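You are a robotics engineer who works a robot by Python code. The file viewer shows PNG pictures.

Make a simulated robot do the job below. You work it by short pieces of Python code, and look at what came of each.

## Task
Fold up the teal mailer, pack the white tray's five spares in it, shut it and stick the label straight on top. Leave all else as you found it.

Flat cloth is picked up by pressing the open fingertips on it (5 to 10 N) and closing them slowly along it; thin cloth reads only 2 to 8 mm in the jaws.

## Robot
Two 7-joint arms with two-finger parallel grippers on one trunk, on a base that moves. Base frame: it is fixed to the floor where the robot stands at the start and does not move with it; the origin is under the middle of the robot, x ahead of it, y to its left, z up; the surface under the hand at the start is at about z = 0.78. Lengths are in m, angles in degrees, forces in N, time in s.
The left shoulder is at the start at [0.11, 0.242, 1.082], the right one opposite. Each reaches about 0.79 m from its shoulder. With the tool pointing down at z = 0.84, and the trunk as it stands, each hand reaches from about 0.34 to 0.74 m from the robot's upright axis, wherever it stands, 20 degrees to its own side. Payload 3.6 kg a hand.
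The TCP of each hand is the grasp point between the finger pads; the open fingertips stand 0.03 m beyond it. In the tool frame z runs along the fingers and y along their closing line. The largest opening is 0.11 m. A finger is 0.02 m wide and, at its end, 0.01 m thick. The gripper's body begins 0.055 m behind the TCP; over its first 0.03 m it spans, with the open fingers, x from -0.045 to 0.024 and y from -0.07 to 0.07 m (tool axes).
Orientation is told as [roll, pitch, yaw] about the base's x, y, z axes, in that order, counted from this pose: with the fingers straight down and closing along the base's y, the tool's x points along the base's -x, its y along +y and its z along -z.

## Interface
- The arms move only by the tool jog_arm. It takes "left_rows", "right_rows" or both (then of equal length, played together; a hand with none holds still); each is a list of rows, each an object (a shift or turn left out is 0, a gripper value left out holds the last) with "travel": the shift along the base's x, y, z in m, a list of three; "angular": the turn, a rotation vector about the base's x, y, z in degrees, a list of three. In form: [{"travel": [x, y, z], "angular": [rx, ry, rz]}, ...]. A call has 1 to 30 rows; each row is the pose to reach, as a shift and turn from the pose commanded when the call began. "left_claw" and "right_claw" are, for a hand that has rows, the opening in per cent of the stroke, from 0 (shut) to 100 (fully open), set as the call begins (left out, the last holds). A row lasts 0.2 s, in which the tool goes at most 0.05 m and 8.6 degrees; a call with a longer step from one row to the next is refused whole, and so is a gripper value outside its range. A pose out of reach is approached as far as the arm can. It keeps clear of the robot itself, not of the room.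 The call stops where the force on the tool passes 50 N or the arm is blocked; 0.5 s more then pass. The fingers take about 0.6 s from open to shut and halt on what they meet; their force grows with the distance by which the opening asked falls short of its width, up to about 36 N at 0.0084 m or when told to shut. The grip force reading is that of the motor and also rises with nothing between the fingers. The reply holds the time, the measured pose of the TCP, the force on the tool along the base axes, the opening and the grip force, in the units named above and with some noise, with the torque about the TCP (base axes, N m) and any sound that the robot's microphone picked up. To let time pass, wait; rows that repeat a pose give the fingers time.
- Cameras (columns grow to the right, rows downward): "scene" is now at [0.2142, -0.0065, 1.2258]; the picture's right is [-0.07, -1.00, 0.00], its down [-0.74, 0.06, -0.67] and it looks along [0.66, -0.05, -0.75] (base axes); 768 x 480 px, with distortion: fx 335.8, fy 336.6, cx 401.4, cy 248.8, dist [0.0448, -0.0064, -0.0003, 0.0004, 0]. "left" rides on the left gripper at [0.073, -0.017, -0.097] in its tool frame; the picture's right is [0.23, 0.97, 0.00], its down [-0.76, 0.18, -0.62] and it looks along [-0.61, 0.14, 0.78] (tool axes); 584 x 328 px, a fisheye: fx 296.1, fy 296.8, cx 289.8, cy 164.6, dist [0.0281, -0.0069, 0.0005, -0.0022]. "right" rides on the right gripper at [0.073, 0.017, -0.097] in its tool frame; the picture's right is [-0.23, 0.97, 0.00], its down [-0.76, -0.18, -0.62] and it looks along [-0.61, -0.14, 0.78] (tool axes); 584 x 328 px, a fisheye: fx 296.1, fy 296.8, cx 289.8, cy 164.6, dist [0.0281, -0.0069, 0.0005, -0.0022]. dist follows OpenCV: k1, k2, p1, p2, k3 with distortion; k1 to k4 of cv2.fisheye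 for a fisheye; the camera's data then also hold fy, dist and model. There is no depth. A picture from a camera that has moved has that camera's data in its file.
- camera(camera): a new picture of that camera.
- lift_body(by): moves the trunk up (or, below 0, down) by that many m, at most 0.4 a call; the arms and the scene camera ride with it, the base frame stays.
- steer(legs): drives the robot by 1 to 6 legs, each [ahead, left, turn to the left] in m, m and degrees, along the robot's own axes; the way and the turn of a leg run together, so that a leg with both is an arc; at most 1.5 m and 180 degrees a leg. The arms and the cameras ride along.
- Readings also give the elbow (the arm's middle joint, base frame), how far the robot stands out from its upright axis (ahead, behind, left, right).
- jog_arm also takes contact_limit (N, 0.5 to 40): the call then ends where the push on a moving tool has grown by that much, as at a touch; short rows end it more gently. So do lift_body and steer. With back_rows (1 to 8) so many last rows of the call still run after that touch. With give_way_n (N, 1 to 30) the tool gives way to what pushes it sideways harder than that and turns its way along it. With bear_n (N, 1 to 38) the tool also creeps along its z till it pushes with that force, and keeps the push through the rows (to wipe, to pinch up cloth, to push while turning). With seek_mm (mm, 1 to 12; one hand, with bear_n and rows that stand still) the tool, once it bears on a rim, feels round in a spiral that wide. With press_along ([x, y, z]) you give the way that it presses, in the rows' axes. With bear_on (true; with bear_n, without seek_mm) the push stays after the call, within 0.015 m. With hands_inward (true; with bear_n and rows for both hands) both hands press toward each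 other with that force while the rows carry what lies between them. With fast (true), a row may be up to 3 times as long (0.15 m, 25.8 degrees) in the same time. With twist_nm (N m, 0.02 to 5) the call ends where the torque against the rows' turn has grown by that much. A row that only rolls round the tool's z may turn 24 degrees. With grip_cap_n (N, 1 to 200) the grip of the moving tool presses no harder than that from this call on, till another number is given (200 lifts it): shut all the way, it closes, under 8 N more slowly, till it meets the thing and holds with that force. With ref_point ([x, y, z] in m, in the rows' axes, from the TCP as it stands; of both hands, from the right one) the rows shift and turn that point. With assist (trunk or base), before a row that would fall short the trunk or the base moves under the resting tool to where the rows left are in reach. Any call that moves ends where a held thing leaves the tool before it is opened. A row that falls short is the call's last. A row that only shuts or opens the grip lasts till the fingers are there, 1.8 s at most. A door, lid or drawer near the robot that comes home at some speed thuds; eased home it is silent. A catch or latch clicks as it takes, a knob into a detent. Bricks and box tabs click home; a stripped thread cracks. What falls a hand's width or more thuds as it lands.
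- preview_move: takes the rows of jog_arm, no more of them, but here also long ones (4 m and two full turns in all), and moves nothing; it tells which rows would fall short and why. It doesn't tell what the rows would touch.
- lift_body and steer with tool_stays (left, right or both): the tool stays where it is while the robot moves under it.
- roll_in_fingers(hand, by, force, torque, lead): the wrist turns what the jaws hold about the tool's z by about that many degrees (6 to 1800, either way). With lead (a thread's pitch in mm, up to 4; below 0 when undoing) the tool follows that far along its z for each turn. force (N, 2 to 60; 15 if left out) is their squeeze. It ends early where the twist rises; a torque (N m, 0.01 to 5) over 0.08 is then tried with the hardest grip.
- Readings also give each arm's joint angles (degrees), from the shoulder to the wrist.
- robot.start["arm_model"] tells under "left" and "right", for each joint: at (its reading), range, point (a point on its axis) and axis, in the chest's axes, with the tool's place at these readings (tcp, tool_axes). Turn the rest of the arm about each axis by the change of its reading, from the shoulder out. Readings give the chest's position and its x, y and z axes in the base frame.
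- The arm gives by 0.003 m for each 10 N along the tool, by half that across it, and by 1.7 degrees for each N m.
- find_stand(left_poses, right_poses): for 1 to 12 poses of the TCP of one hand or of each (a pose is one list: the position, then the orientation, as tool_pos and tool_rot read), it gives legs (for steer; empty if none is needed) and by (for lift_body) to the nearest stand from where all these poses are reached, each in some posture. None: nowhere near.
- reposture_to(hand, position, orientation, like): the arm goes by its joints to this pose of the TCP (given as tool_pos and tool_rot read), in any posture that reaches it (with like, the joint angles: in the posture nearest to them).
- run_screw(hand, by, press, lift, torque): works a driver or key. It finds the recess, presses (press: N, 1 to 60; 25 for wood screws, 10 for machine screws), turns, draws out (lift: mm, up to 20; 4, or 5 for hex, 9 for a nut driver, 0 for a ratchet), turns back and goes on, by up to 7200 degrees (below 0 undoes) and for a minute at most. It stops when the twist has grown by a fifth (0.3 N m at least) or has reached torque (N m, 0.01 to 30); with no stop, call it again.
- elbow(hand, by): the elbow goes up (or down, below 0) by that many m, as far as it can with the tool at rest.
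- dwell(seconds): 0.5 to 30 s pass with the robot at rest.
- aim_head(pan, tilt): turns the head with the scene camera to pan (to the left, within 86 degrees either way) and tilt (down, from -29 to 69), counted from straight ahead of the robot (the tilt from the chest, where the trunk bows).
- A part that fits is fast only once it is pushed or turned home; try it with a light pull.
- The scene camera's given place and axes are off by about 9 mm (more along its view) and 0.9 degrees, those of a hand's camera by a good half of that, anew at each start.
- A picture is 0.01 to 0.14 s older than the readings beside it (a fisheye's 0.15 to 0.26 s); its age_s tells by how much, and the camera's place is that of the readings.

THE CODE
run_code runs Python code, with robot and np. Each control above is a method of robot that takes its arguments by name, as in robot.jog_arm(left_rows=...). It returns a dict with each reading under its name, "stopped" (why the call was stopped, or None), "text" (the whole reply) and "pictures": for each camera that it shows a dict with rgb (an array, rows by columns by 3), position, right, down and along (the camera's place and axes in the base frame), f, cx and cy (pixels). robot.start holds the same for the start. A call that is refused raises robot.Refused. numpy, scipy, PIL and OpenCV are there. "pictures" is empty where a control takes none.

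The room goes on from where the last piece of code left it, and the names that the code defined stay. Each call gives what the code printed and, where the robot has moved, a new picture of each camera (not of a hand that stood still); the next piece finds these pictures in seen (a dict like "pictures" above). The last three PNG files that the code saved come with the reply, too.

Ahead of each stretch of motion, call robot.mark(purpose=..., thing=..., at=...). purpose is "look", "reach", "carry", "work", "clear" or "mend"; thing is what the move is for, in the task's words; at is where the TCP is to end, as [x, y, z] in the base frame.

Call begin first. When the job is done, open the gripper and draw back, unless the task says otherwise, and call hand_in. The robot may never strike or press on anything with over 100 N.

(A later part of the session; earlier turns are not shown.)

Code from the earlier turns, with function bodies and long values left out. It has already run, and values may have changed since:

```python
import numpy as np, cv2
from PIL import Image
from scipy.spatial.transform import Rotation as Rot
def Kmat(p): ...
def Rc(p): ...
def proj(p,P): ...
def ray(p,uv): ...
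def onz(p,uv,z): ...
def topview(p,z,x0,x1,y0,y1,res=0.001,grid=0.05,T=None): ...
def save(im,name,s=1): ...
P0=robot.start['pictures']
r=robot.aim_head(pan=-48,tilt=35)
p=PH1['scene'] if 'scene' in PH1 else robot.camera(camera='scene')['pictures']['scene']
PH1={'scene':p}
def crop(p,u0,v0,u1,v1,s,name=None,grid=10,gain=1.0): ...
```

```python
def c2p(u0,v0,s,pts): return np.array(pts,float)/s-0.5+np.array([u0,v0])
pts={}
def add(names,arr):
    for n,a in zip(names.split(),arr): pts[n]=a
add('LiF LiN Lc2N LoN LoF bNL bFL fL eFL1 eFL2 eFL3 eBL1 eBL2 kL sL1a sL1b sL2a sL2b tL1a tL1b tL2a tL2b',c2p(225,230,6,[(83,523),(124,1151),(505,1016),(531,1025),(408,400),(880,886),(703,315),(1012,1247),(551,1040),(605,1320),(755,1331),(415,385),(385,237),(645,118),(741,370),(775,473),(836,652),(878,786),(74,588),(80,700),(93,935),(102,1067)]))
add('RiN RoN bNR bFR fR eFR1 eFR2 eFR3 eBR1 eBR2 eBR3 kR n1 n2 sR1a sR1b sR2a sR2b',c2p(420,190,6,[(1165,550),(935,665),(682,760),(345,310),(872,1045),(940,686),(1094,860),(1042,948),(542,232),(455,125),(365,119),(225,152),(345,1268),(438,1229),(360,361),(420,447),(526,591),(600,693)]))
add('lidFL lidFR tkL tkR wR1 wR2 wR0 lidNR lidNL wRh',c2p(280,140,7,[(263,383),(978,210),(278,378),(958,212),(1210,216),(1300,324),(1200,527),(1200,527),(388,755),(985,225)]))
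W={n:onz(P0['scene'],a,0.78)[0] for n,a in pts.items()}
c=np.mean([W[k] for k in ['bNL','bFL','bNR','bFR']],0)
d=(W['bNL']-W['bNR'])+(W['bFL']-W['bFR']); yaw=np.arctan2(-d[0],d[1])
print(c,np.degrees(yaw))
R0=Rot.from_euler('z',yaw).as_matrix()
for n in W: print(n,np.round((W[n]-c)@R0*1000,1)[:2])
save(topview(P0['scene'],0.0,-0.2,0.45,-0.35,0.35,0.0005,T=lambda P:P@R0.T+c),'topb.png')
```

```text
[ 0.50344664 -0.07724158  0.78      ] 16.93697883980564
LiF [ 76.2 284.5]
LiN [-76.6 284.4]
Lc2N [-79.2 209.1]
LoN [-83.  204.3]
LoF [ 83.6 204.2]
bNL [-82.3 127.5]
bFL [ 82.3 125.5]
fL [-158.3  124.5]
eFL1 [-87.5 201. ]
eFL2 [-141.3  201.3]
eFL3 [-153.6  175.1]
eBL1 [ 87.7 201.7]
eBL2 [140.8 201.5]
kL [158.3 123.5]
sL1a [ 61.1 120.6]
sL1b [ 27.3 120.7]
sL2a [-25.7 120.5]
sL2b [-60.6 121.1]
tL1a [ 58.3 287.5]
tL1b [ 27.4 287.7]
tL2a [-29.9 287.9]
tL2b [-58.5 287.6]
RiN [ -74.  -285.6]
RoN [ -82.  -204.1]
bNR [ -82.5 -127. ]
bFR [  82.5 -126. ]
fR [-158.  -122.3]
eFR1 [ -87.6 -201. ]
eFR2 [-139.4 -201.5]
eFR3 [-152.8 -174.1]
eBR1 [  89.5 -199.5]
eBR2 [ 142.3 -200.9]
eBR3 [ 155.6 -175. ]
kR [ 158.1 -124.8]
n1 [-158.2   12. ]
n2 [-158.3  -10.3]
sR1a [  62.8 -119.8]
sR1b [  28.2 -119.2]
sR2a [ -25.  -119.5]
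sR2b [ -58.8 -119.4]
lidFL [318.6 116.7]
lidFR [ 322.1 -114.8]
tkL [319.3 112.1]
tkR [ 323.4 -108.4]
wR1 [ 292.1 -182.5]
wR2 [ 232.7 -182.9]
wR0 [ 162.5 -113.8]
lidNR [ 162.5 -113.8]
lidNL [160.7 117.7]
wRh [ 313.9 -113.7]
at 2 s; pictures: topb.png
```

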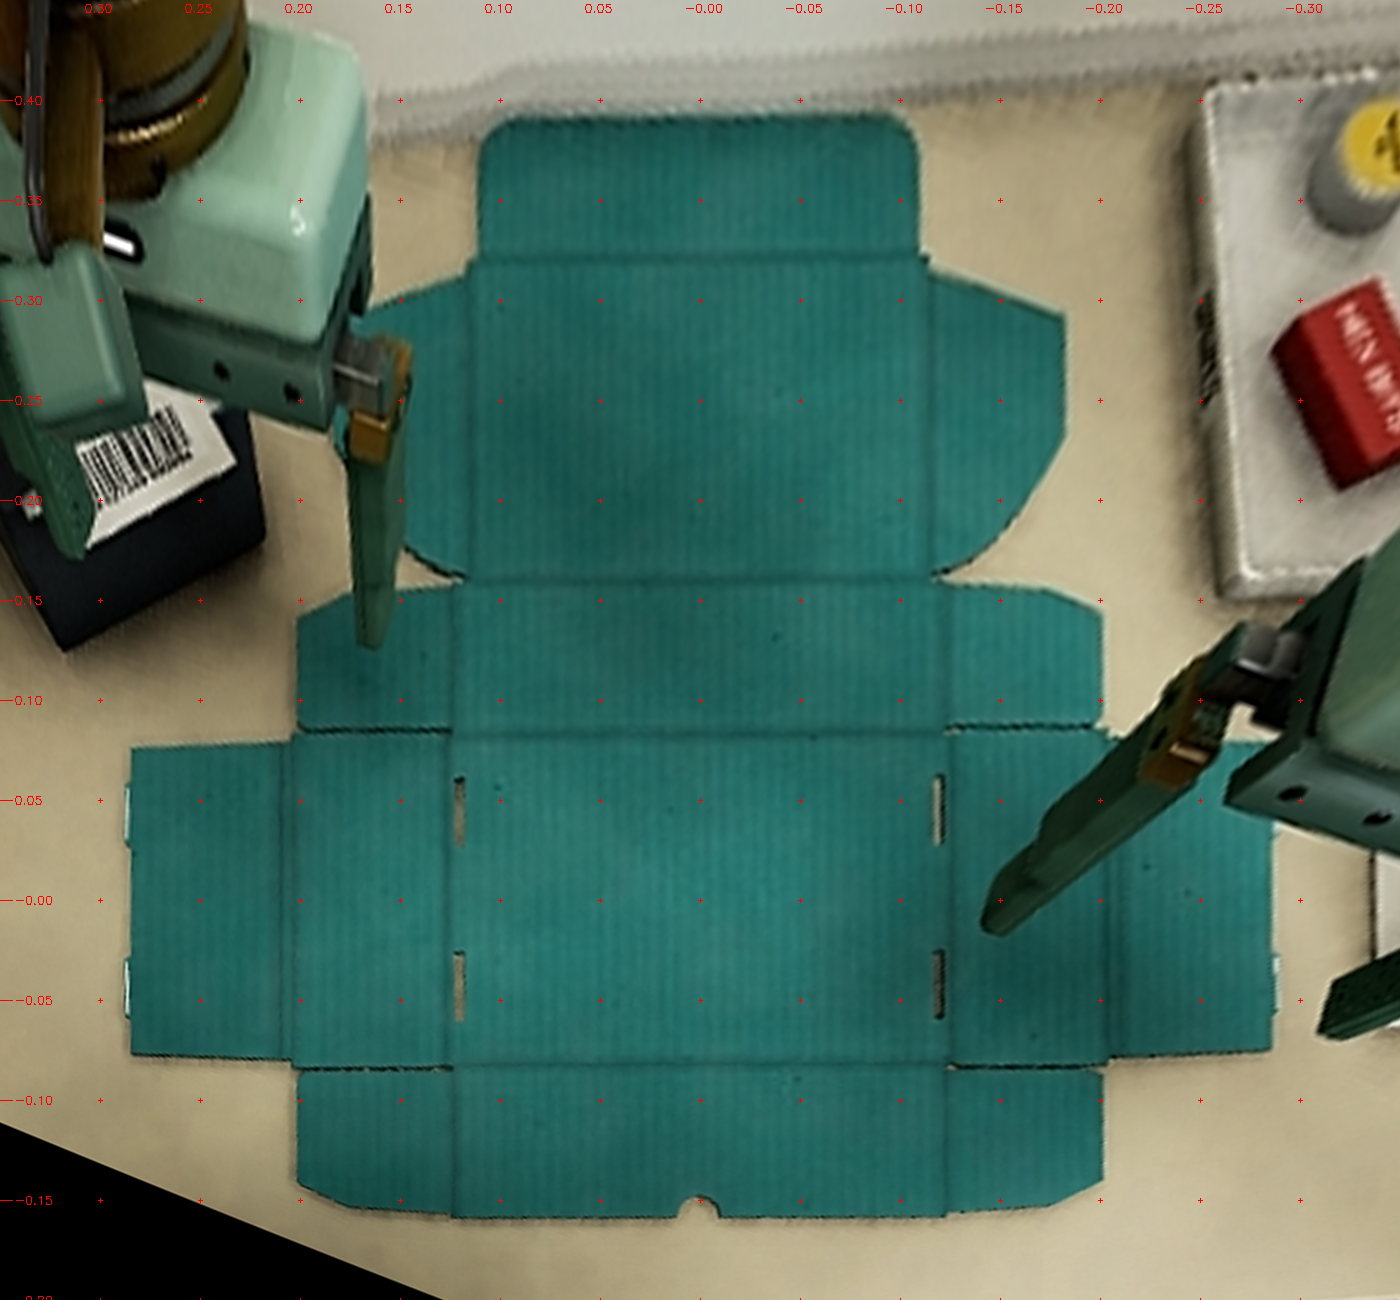

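```python
from scipy.optimize import least_squares
AM=robot.start['arm_model']
def fk(hand,q,chest_p,chest_A):
    m=AM[hand]; R=np.eye(3); t=np.zeros(3); P=[]; A=[]
    for i in range(7):
        p=np.array(m['point'][i]); a=np.array(m['axis'][i]); a=a/np.linalg.norm(a)
        P.append(R@p+t); A.append(R@a)
        Ri=Rot.from_rotvec(a*np.radians(q[i]-m['at'][i])).as_matrix()
        t=R@(p-Ri@p)+t; R=R@Ri
    C=np.array(chest_A).T
    tcp=C@(R@np.array(m['tcp'])+t)+chest_p
    Rt=C@R@np.array(m['tool_axes']).T
    return tcp,Rt,np.array(P)@C.T+chest_p,np.array(A)@C.T
S=robot.start
for h in ['left','right']:
    tcp,Rt,P,A=fk(h,S[h+'_joint angles'],np.array(S['chest position']),S['chest axes'])
    print(h,tcp.round(4),Rt.round(3).tolist()); print(P.round(3)); print(A.round(2))
p=PH1['scene']
bl=onz(p,np.array([968,750])/2.5-0.5,0.78)[0]; br=onz(p,np.array([1130,520])/2.5-0.5,0.78)[0]
d=ray(p,np.array([1015,270])/2.5-0.5)[0]; e=(br-bl)/np.linalg.norm(br-bl)
t=((br-p['position'])@e)/(d@e); tr=p['position']+t*d
print(bl,br,tr,np.linalg.norm(tr-br))
for X in [bl,br,tr,tr+bl-br]: print(((X-c)@R0).round(3))
crop(P0['left'],280,100,460,260,7,'c1.png',gain=1.3)
crop(P0['scene'],145,200,300,310,8,'c2.png',gain=1.6)
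crop(P0['right'],370,60,500,210,8,'c3.png',gain=2.0)
None
```

```text
left [0.5053 0.1563 0.9167] [[-1.0, -0.001, 0.002], [-0.0, 1.0, -0.0], [-0.002, -0.0, -1.0]]
[[0.111 0.174 1.083]
 [0.111 0.242 1.083]
 [0.185 0.3   1.079]
 [0.374 0.412 1.074]
 [0.434 0.338 1.084]
 [0.505 0.156 1.107]
 [0.505 0.156 1.052]]
[[ 0.   -1.    0.  ]
 [ 0.05  0.    1.  ]
 [-0.78 -0.62  0.04]
 [ 0.04 -0.11 -0.99]
 [-0.36  0.93 -0.11]
 [-0.82  0.28  0.5 ]
 [-0.    0.    1.  ]]
right [ 0.445  -0.2096  0.9531] [[-1.0, 0.001, -0.0], [0.001, 1.0, -0.0], [0.0, -0.0, -1.0]]
[[ 0.111 -0.173  1.083]
 [ 0.111 -0.241  1.083]
 [ 0.168 -0.315  1.089]
 [ 0.324 -0.47   1.107]
 [ 0.381 -0.393  1.122]
 [ 0.445 -0.209  1.143]
 [ 0.445 -0.21   1.088]]
[[ 0.   -1.    0.  ]
 [ 0.1   0.   -0.99]
 [ 0.61 -0.79  0.06]
 [-0.17 -0.05  0.98]
 [ 0.33  0.94  0.11]
 [-0.44  0.74 -0.5 ]
 [-0.   -0.   -1.  ]]
[ 0.54237678 -0.41871946  0.78      ] [ 0.6690298  -0.82319246  0.78      ] [ 0.81185212 -0.77847037  1.04005367] 0.3000436503351725
[-0.062 -0.338  0.   ]
[-0.059 -0.762  0.   ]
[ 0.091 -0.761  0.26 ]
[ 0.087 -0.337  0.26 ]
at 2 s; pictures: c1.png, c2.png, c3.png
```

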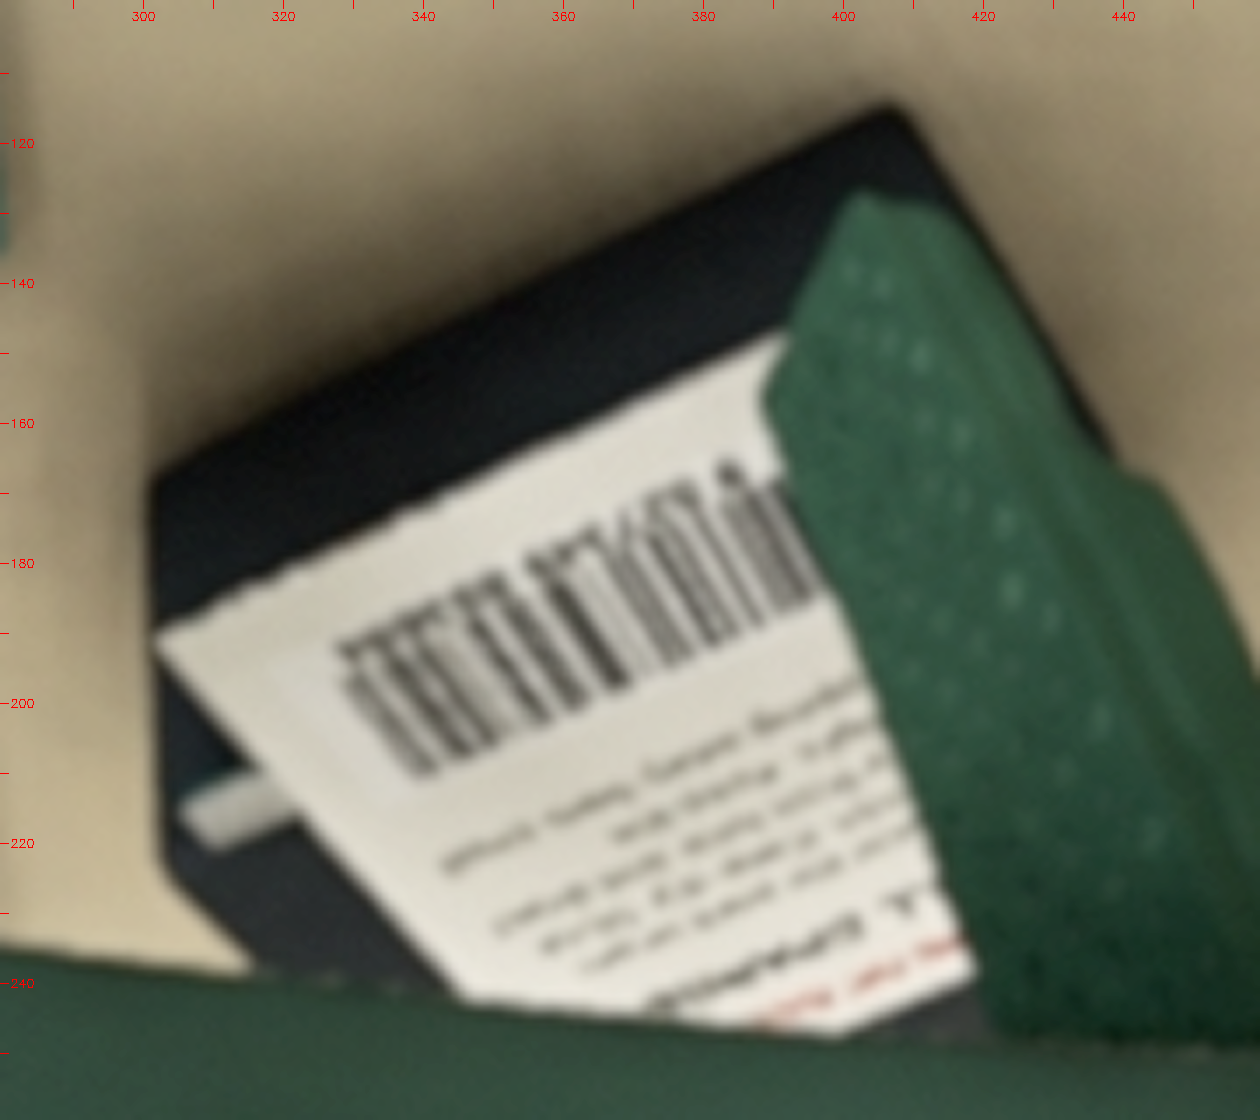

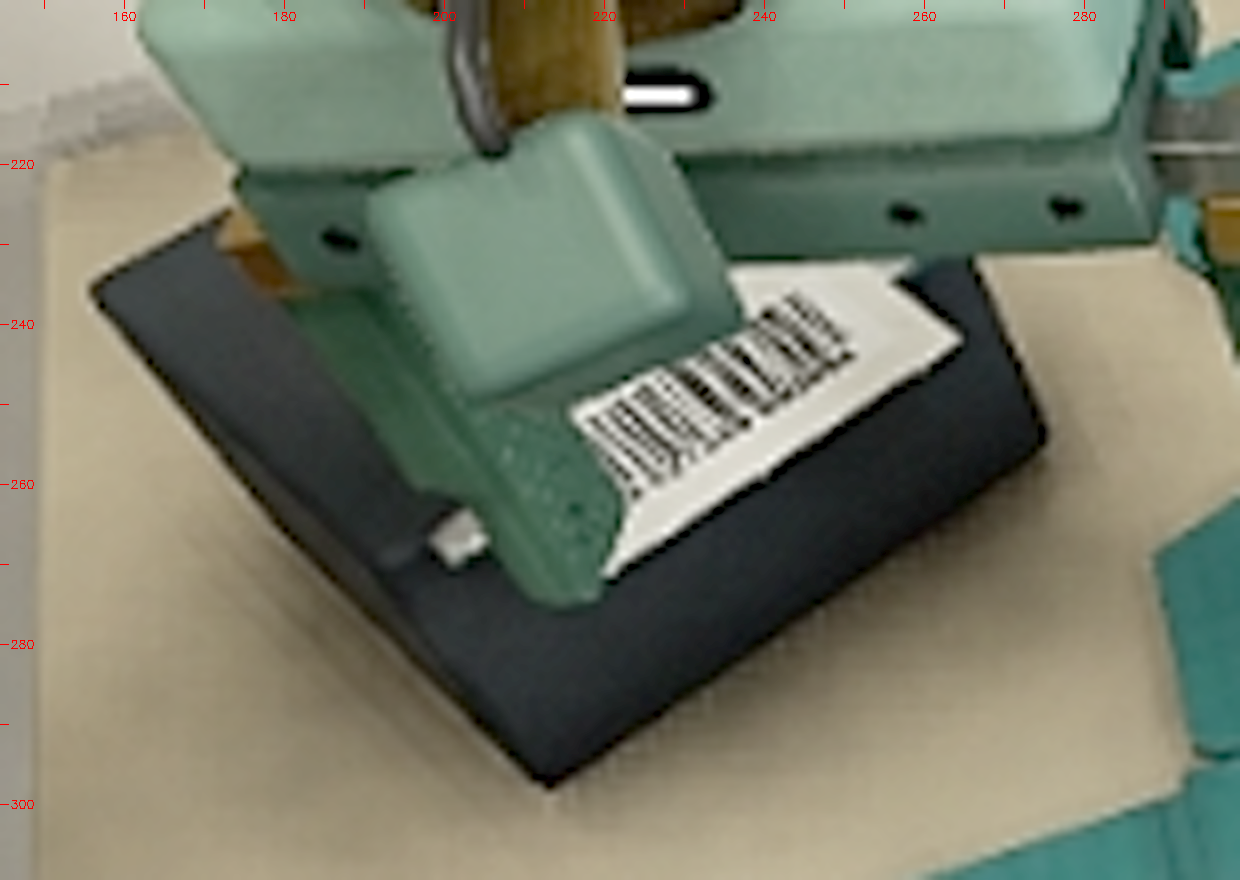

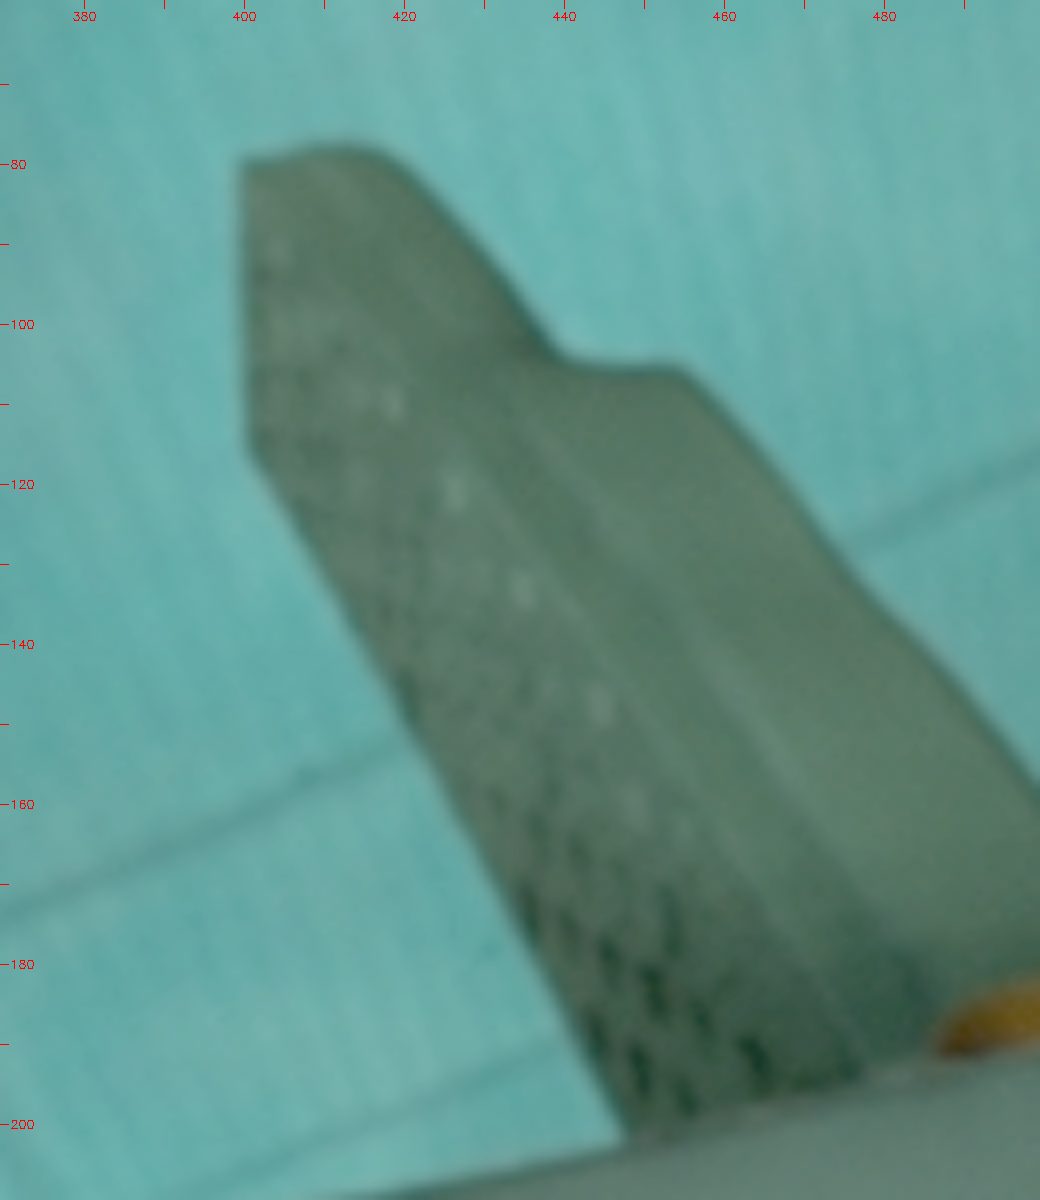

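```python
def rot_of(rpy):
    return Rot.from_euler('xyz',rpy,degrees=True).as_matrix()@np.diag([-1.,1,-1])
def tool_pose(r,h): return np.array(r[h+'_tool_pos']),rot_of(r[h+'_tool_rot'])
tp,tR=tool_pose(S,'right'); p=P0['right']
for uv in c2p(370,60,8,[(243,160),(385,152),(565,355),(690,370),(245,440),(625,1140)]):
    d=ray(p,uv)[0]@tR; o=(p['position']-tp)@tR
    for xx in (0.01,-0.01):
        t=(xx-o[0])/d[0]; print(np.round((o+t*d)*1000,1),end=' ')
    print()
robot.mark(purpose='reach',thing='teal mailer',at=[0.50,-0.297,0.952])
r=robot.steer(legs=[[-0.017,-0.229,16.9]])
print(r['text'])
PH2={'scene':robot.camera(camera='scene')['pictures']['scene']}
save(PH2['scene']['rgb'],'s1.png',2.5)
```

```text
[10.  56.3 34.6] [-10.   69.3  76.7] 
[10.  65.  32.7] [-10.   80.8  74.2] 
[10.  64.9  6. ] [-10.   80.7  38.9] 
[10.  70.7  2.7] [-10.   88.3  34.5] 
[10.  46.1  3. ] [-10.   55.9  34.9] 
[ 10.   45.8 -44.8] [-10.   55.4 -28.4] 
time_s: 3.4
left_tool_pos: [0.4531, 0.0684, 0.914]
left_tool_rot: [0.0, 0.0, 16.8]
left_force: [-0.1, 0.5, -0.8]
left_moment: [-0.01, -0.03, -0.03]
left_grip_width: 0.1099
left_grasp_force: 0.1
left_joint angles: [101.7, 38.2, -82.2, 107.1, 130.0, -119.0, 109.1]
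left_elbow: [0.252, 0.2748, 1.0704]
right_tool_pos: [0.5007, -0.2999, 0.9533]
right_tool_rot: [-0.1, 0.1, 16.8]
right_force: [-0.5, 0.3, 0.1]
right_moment: [-0.02, 0.01, 0.04]
right_grip_width: 0.11
right_grasp_force: 0.1
right_joint angles: [110.5, 52.2, -84.9, 122.3, -121.8, 118.7, -149.4]
right_elbow: [0.4624, -0.5848, 1.1091]
trunk travel left (down, up): [-0.2, 0.563]
robot x, y, heading: [0.0185, -0.2288, 16.8]
stands out: [0.559, 0.29, 0.478, 0.534]
chest position: [0.1034, -0.2005, 1.0864]
chest axes: [[0.9268, 0.2789, -0.2516], [-0.2885, 0.9575, -0.001], [0.2407, 0.0735, 0.9678]]
head pan, tilt: [-48.1, 35.0]
at 3 s; pictures: scene, right, left, s1.png
```

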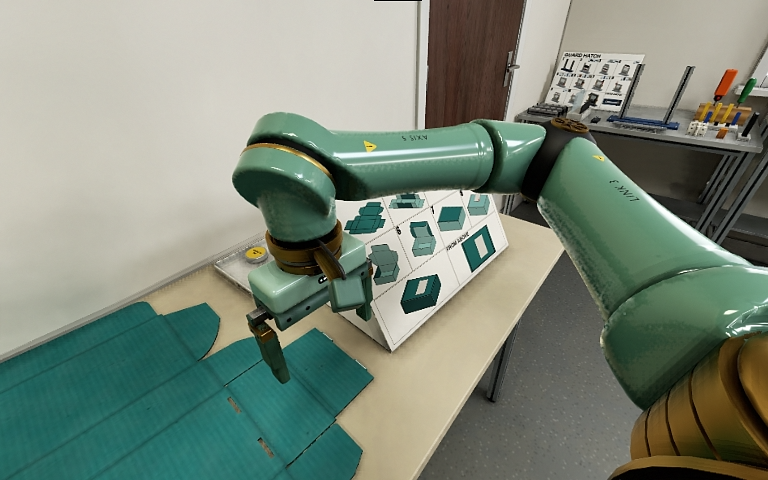

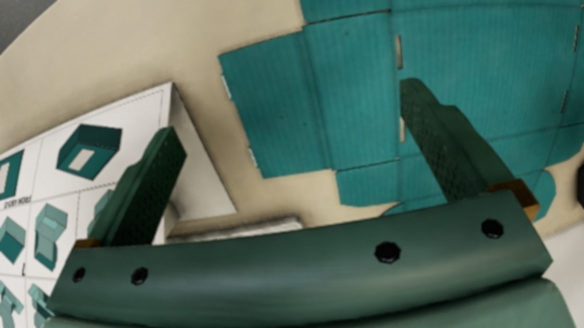

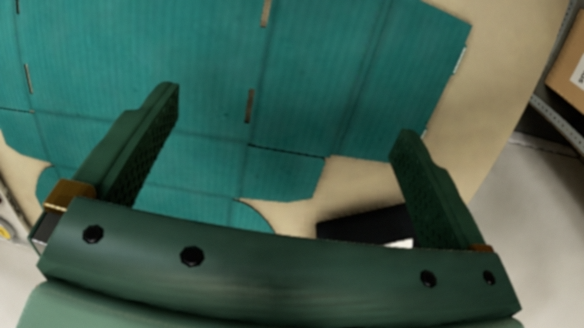

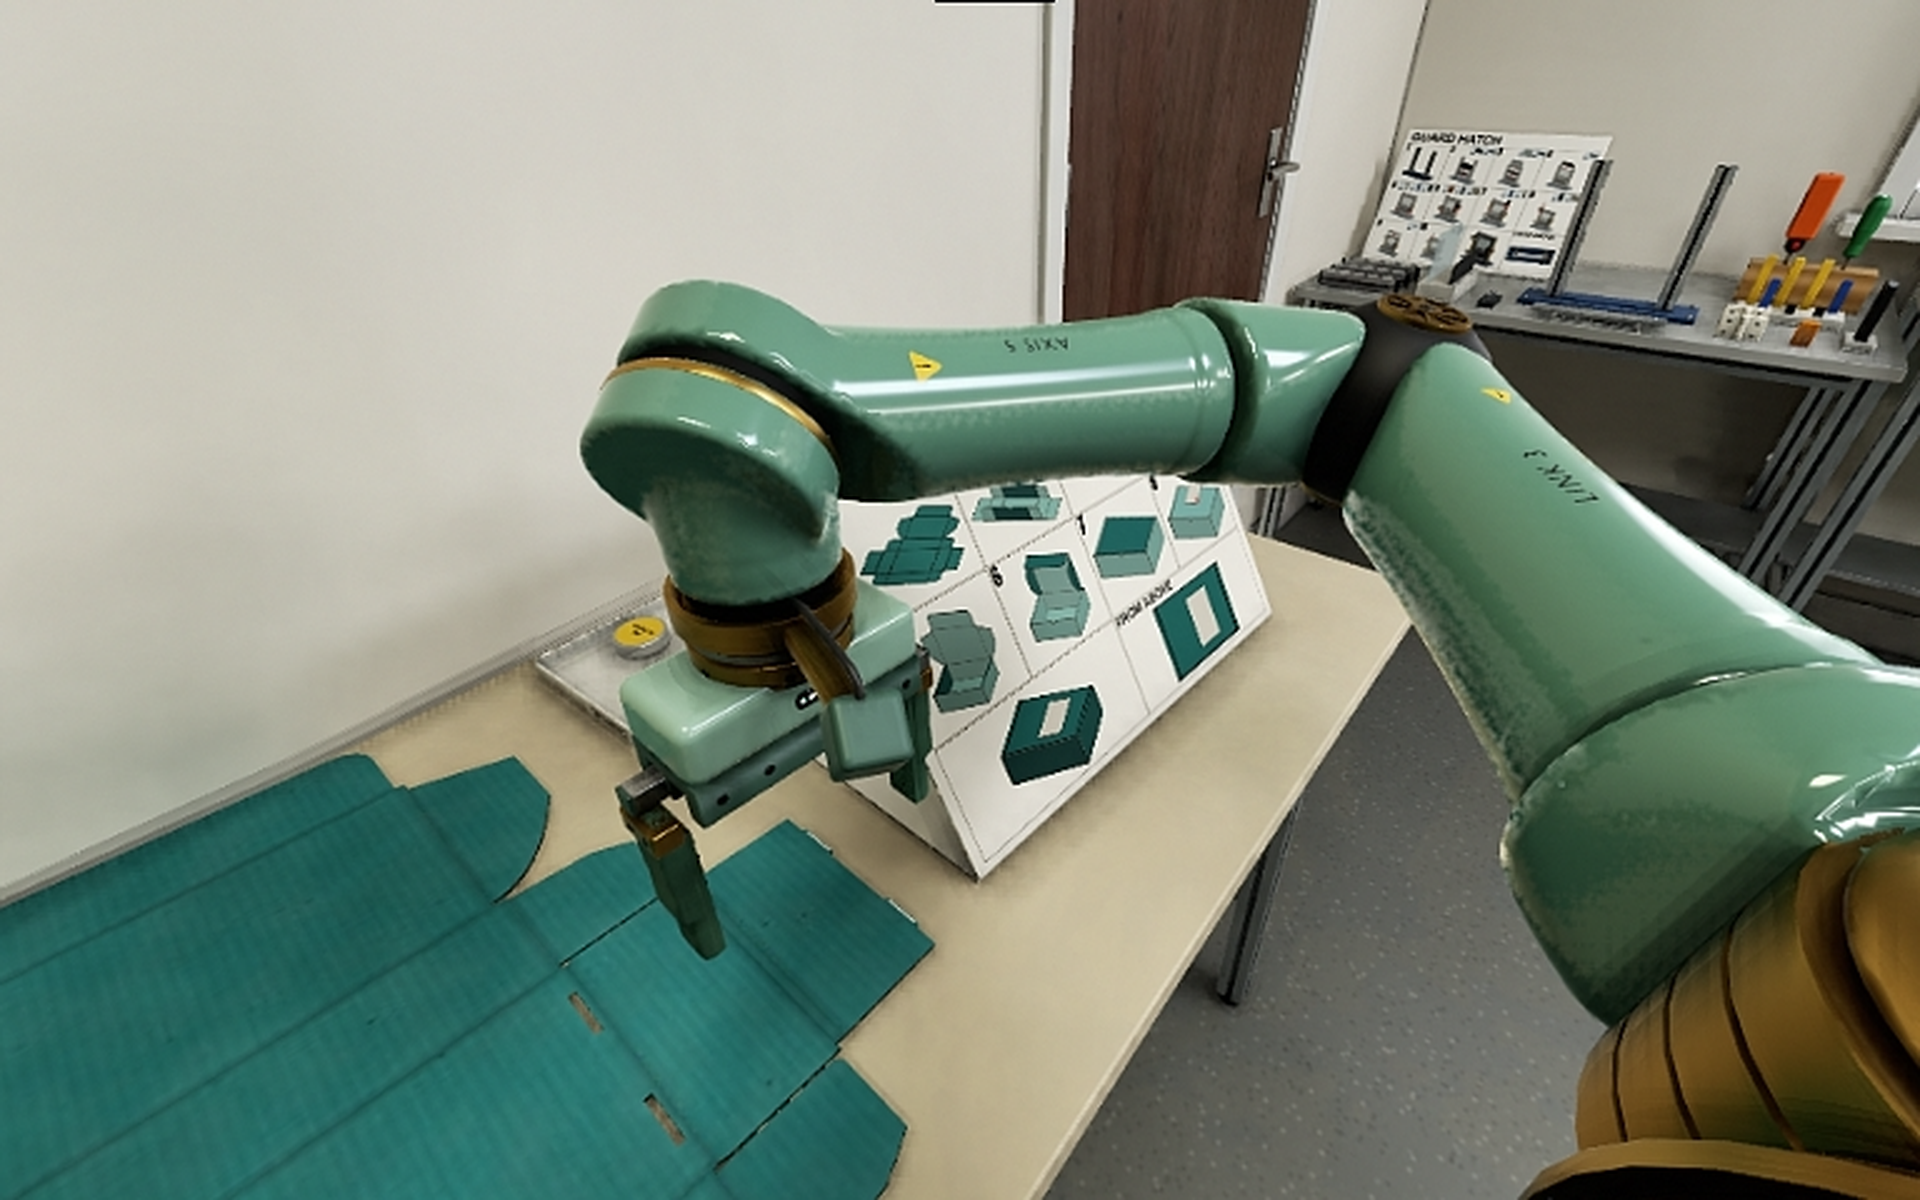

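```python
P2=dict(seen); 
def planeview(p,O,ex,ey,w,h,res):
    X,Y=np.meshgrid(np.arange(0,w,res),np.arange(h,0,-res))
    P=O+X.reshape(-1,1)*ex+Y.reshape(-1,1)*ey
    uv=proj(p,P).astype(np.float32)
    return cv2.remap(p['rgb'],uv[:,0].reshape(X.shape),uv[:,1].reshape(X.shape),cv2.INTER_CUBIC)
def avgpic(cam,n=6):
    ps=[robot.camera(camera=cam)['pictures'][cam] for i in range(n)]
    p=dict(ps[-1]); p['rgb']=np.mean([q['rgb'].astype(float) for q in ps],0).round().astype(np.uint8)
    for k in ['position','right','down','along']: p[k]=np.mean([q[k] for q in ps],0)
    return p
ey=(tr-br)/np.linalg.norm(tr-br)
save(planeview(PH2['scene'],bl-0.01*e-0.01*ey,e,ey,0.45,0.32,0.0003),'sheet.png')
save(planeview(P2['right'],bl-0.01*e-0.01*ey,e,ey,0.45,0.32,0.0004),'sheet2.png')
robot.mark(purpose='look',thing='teal mailer',at=[0.50,-0.297,0.952])
r=robot.aim_head(pan=0,tilt=50)
P3={k:avgpic(k,3) for k in ['scene','left','right']}
print(r['text'])
```

```text
time_s: 5.0
left_tool_pos: [0.4549, 0.0667, 0.9138]
left_tool_rot: [0.0, 0.1, 16.8]
left_force: [-0.9, -0.1, 0.8]
left_moment: [-0.02, 0.0, 0.03]
left_grip_width: 0.1099
left_grasp_force: 0.2
left_joint angles: [101.7, 38.2, -82.2, 107.1, 130.0, -119.0, 109.1]
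left_elbow: [0.252, 0.2748, 1.0704]
right_tool_pos: [0.5015, -0.2995, 0.9528]
right_tool_rot: [0.0, 0.1, 16.7]
right_force: [0.6, 0.4, 0.5]
right_moment: [-0.01, 0.02, 0.03]
right_grip_width: 0.11
right_grasp_force: 0.1
right_joint angles: [110.5, 52.2, -84.9, 122.3, -121.8, 118.7, -149.4]
right_elbow: [0.4615, -0.5869, 1.1082]
trunk travel left (down, up): [-0.2, 0.563]
robot x, y, heading: [0.0184, -0.2285, 16.7]
stands out: [0.56, 0.29, 0.477, 0.535]
chest position: [0.1027, -0.2007, 1.0859]
chest axes: [[0.9268, 0.2784, -0.2519], [-0.2877, 0.9577, 0.0], [0.2413, 0.0725, 0.9677]]
head pan, tilt: [0.1, 50.0]
at 5 s; pictures: scene, sheet.png, sheet2.png
```

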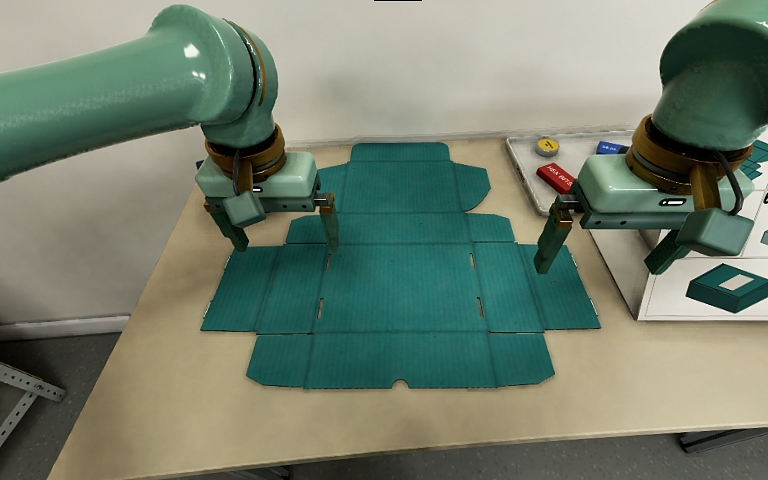

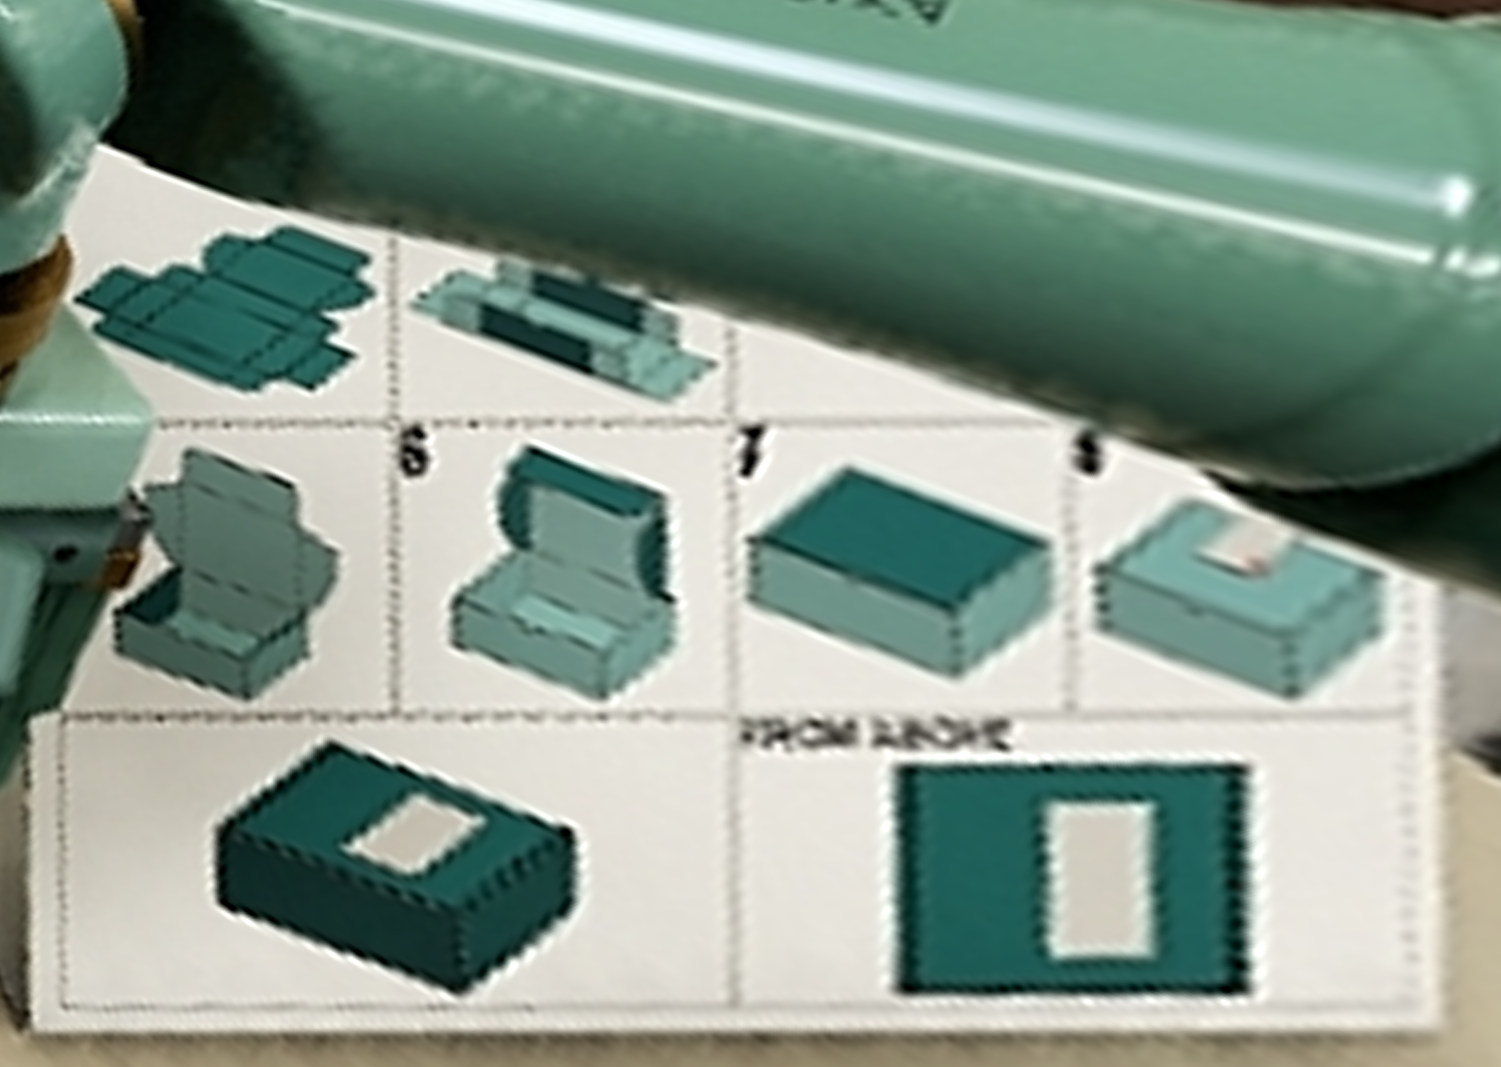

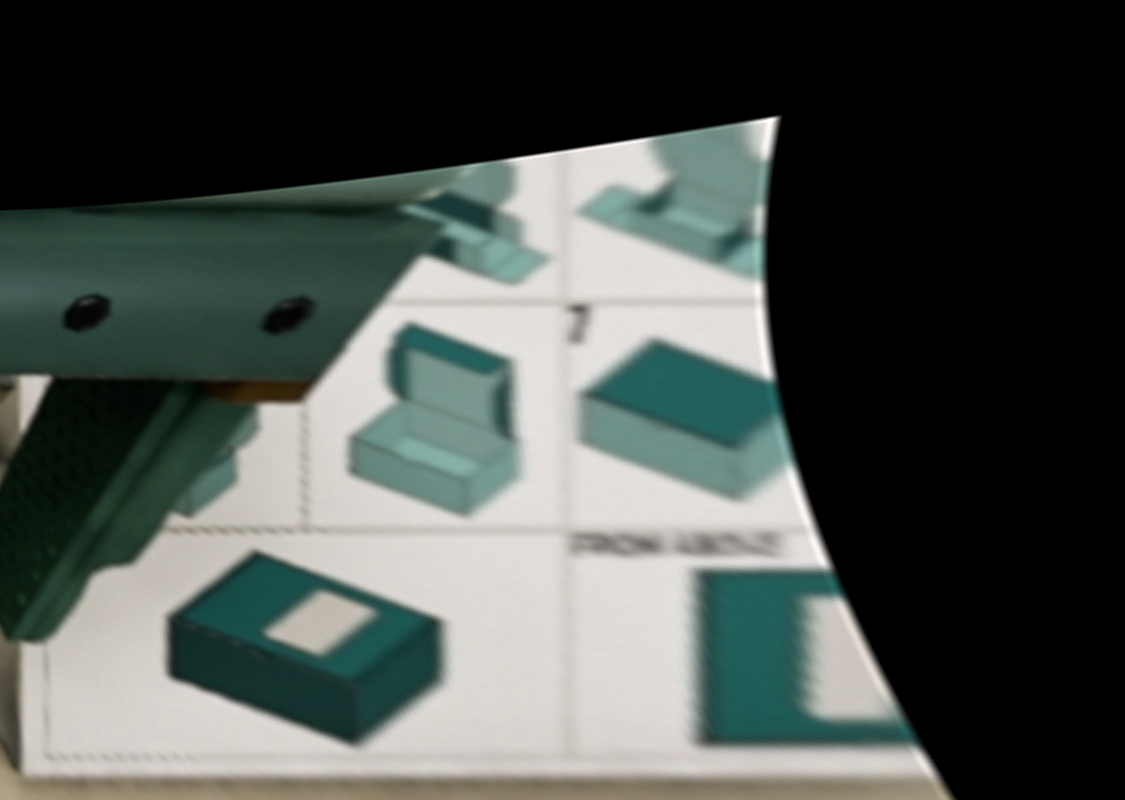

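```python
D=dict(a=0.1262,b=0.0825,hf=0.0757,af=0.123,e=0.078,hs=0.078,st=0.0055,hi=0.0755,hb=0.078,dl=0.160,al=0.1155,ww=0.068,tk=0.071,at=0.110,bi0=0.079,bi1=0.0755,sl=0.120)
def panels(D):
    a,b,hf,af,e,hs,st,hi,hb,dl,al,ww,tk,at=[D[k] for k in 'a b hf af e hs st hi hb dl al ww tk at'.split()]
    Pn={}
    Pn['base']=(None,None,None,[(-b,a),(b,a),(b,-a),(-b,-a)])
    Pn['F']=('base',(-b,0),(0,1,0),[(-b,af),(-b-hf,af),(-b-hf,0.011),(-b-hf+0.008,0.007),(-b-hf+0.010,0),(-b-hf+0.008,-0.007),(-b-hf,-0.011),(-b-hf,-af),(-b,-af)])
    Pn['B']=('base',(b,0),(0,-1,0),[(b,af),(b+hb,af),(b+hb,-af),(b,-af)])
    u1=b+hb;u2=u1+dl
    Pn['lid']=('B',(u1,0),(0,-1,0),[(u1,al),(u2,al),(u2,-al),(u1,-al)])
    Pn['T']=('lid',(u2,0),(0,-1,0),[(u2,at),(u2+tk-0.018,at),(u2+tk-0.005,at-0.005),(u2+tk,at-0.018),(u2+tk,-at+0.018),(u2+tk-0.005,-at+0.005),(u2+tk-0.018,-at),(u2,-at)])
    for s,n in((1,'L'),(-1,'R')):
        for f,w in((-1,'F'),(1,'B')):
            Pn['e'+w+n]=(w,(0,s*af),(s,0,0),[(f*(b+0.003),s*af),(f*(b+0.003),s*(af+e-0.004)),(f*(b+0.006),s*(af+e)),(f*(b+hf-0.017),s*(af+e)),(f*(b+hf-0.0045),s*(af+0.052)),(f*(b+hf-0.002),s*af)])
        Pn['o'+n]=('base',(0,s*a),(s,0,0),[(b+.0005,s*a),(b+.0005,s*(a+hs)),(-b-.0005,s*(a+hs)),(-b-.0005,s*a)])
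        v1=a+hs;v2=v1+st;v3=v2+hi
        Pn['s'+n]=('o'+n,(0,s*v1),(s,0,0),[(D['bi0'],s*v1),(D['bi0'],s*v2),(-D['bi0'],s*v2),(-D['bi0'],s*v1)])
        Pn['i'+n]=('s'+n,(0,s*v2),(s,0,0),[(D['bi0'],s*v2),(D['bi1'],s*v3),(0.058,s*v3),(0.057,s*(v3+.003)),(0.029,s*(v3+.003)),(0.028,s*v3),(-0.028,s*v3),(-0.029,s*(v3+.003)),(-0.057,s*(v3+.003)),(-0.058,s*v3),(-D['bi1'],s*v3),(-D['bi0'],s*v2)])
        Pn['w'+n]=('lid',(0,s*al),(s,0,0),[(u1+0.002,s*al),(u1+0.009,s*(al+0.02)),(u1+0.027,s*(al+0.040)),(u1+0.05,s*(al+0.056)),(u1+0.072,s*(al+ww)),(u1+0.130,s*(al+ww)),(u2-0.007,s*al)])
    return Pn
def ptrans(Pn,ang):
    T={}
    for n,(par,o,ax,poly) in Pn.items():
        if par is None: T[n]=(np.eye(3),np.zeros(3)); continue
        R=Rot.from_rotvec(np.array(ax)*np.radians(ang.get(n,0))).as_matrix(); o3=np.array([o[0],o[1],0.])
        Rp,tp=T[par]; T[n]=(Rp@R,Rp@(o3-R@o3)+tp)
    return T
def boxR(pose): return Rot.from_euler('z',pose[3],degrees=True).as_matrix()
def polys(pose,ang,D_=None):
    Pn=panels(D_ or D); T=ptrans(Pn,ang); R=boxR(pose)
    return {n:(np.c_[np.array(Pn[n][3]),np.zeros(len(Pn[n][3]))]@T[n][0].T+T[n][1])@R.T+np.array(pose[:3]) for n in Pn}
CAL={k:np.zeros(6) for k in ['scene','left','right']}
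def corr(p,cam,cal=None):
    x=CAL[cam] if cal is None else cal
    R=Rc(p); U,_,Vt=np.linalg.svd(R); R=U@Vt
    q=dict(p); q['position']=p['position']+x[:3]@R
    R2=Rot.from_rotvec(x[3:]).as_matrix()@R
    q['right'],q['down'],q['along']=R2; return q
def flat_segs(D):
    # straight pieces of the flat blank: (p0,p1,kind)
    a,b,hf,af,e,hs,st,hi,hb,dl,al,ww,tk,at=[D[k] for k in 'a b hf af e hs st hi hb dl al ww tk at'.split()]
    G=[];u1=b+hb;u2=u1+dl;v3=a+hs+st+hi
    G+=[((-b,.11),(-b,-.11),'c'),((b,.11),(b,-.11),'c'),((u1,.1),(u1,-.1),'c'),((u2,.1),(u2,-.1),'c'),((u2+tk,-.03),(u2+tk,-.085),'e')]
    for s in(1,-1):
        G+=[((-.075,s*a),(-.065,s*a),'c'),((-.02,s*a),(.02,s*a),'c'),((.065,s*a),(.075,s*a),'c')]
        G+=[((-b-hf,s*.02),(-b-hf,s*.115),'e'),((-b-.01,s*af),(-b-.068,s*af),'c'),((b+.01,s*af),(b+.068,s*af),'c')]
        G+=[((-b-.012,s*(af+e)),(-b-.053,s*(af+e)),'e'),((b+.012,s*(af+e)),(b+.053,s*(af+e)),'e')]
        G+=[((-.022,s*v3),(.022,s*v3),'e'),((.062,s*v3),(.072,s*v3),'e'),((-.062,s*v3),(-.072,s*v3),'e')]
        for f in(1,-1):
            G+=[((f*(D['bi0']*.9+D['bi1']*.1),s*(v3-.9*hi)),(f*(D['bi0']*.1+D['bi1']*.9),s*(v3-.1*hi)),'e')]
            G+=[((f*.032,s*D['sl']),(f*.055,s*D['sl']),'s')]
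        G+=[((u1+.01,s*al),(u2-.015,s*al),'c'),((u1+.08,s*(al+ww)),(u1+.122,s*(al+ww)),'e'),((u2+.008,s*at),(u2+.048,s*at),'e')]
    return G
from scipy.ndimage import map_coordinates,gaussian_filter1d
def samp(im,uv): return np.stack([map_coordinates(im[...,k],[uv[...,1],uv[...,0]],order=1,mode='nearest') for k in range(3)],-1)
def isteal(c): return (c[...,1]>1.45*c[...,0])&(c[...,2]>0.86*c[...,1])&(c[...,1]>55)
def isbeige(c): return (c[...,0]>c[...,1]*0.98)&(c[...,0]>120)&(c[...,2]<0.97*c[...,0])
def find_flat(p,pose,rng):
    im=p['rgb'].astype(float); R=boxR(pose); out=[]; H,Wd=im.shape[:2]
    for gi,(p0,p1,kind) in enumerate(flat_segs(D)):
        p0=np.r_[p0,0];p1=np.r_[p1,0];L=np.linalg.norm(p1-p0);n=max(1,int(L/0.012))
        for f in (np.arange(n)+.5)/n:
            X=p0+(p1-p0)*f; dv=(p1-p0)/L
            uv=proj(p,np.array([X+dv*k for k in np.linspace(-.005,.005,7)])@R.T+pose[:3])
            if uv.min()<8 or uv[:,0].max()>Wd-8 or uv[:,1].max()>H-8: continue
            t=uv[-1]-uv[0];t/=np.linalg.norm(t);nn=np.array([-t[1],t[0]])
            ss=np.arange(-rng-3,rng+3.01,.25)
            c=samp(im,uv[None]+ss[:,None,None]*nn).mean(1)
            inn=np.abs(ss)<=rng
            if kind=='e':
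                A,B=c[0],c[-1]
                if not((isteal(A) and isbeige(B)) or (isteal(B) and isbeige(A))): continue
                g=np.abs(gaussian_filter1d(c[:,0],2,order=1))
            elif kind=='c':
                if not isteal(c).all(): continue
                g=gaussian_filter1d(c[:,1],4,order=2)
                if g[inn].max()<0.08: continue
            else:
                if not(isteal(c[0]) and isteal(c[-1])): continue
                g=gaussian_filter1d(c[:,0],3)
                if g.max()-g.min()<25: continue
            k=np.argmax(np.where(inn,g,-1e9))
            if abs(ss[k])>=rng-.1: continue
            out.append((gi,f,uv[3]+nn*ss[k],nn))
    return out
views=[('scene',P0['scene'],0),('left',P0['left'],0),('right',P0['right'],0),('scene',PH1['scene'],0),('scene',PH2['scene'],1),('scene',P3['scene'],1),('left',P3['left'],1),('right',P3['right'],1)]
poses=[np.array([0.5034,-0.0772,0.78,16.94]),np.array([0.5034,-0.0772,0.78,16.94])]
def overlay(p,pose,ang,s=2,names=None,box=None,gain=1.2):
    u0,v0,u1,v1=box or (0,0,p['rgb'].shape[1],p['rgb'].shape[0])
    im=crop(p,u0,v0,u1,v1,s,grid=0,gain=gain)
    for n,Q in polys(pose,ang).items():
        if names and n not in names: continue
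        Q=np.vstack([Q,Q[:1]]); Q=np.vstack([np.linspace(Q[i],Q[i+1],8) for i in range(len(Q)-1)])
        uv=proj(p,Q)
        if uv.min()<-5000: continue
        cv2.polylines(im,[(((uv-[u0,v0]+.5)*s-.5)*16).astype(np.int32)],False,(255,60,60),1,cv2.LINE_AA,4)
    return im
save(overlay(P3['scene'],poses[1],{}),'o1.png');save(overlay(P3['left'],poses[1],{}),'o2.png');save(overlay(P3['right'],poses[1],{}),'o3.png')
```

```text
at 5 s; pictures: o1.png, o2.png, o3.png
```

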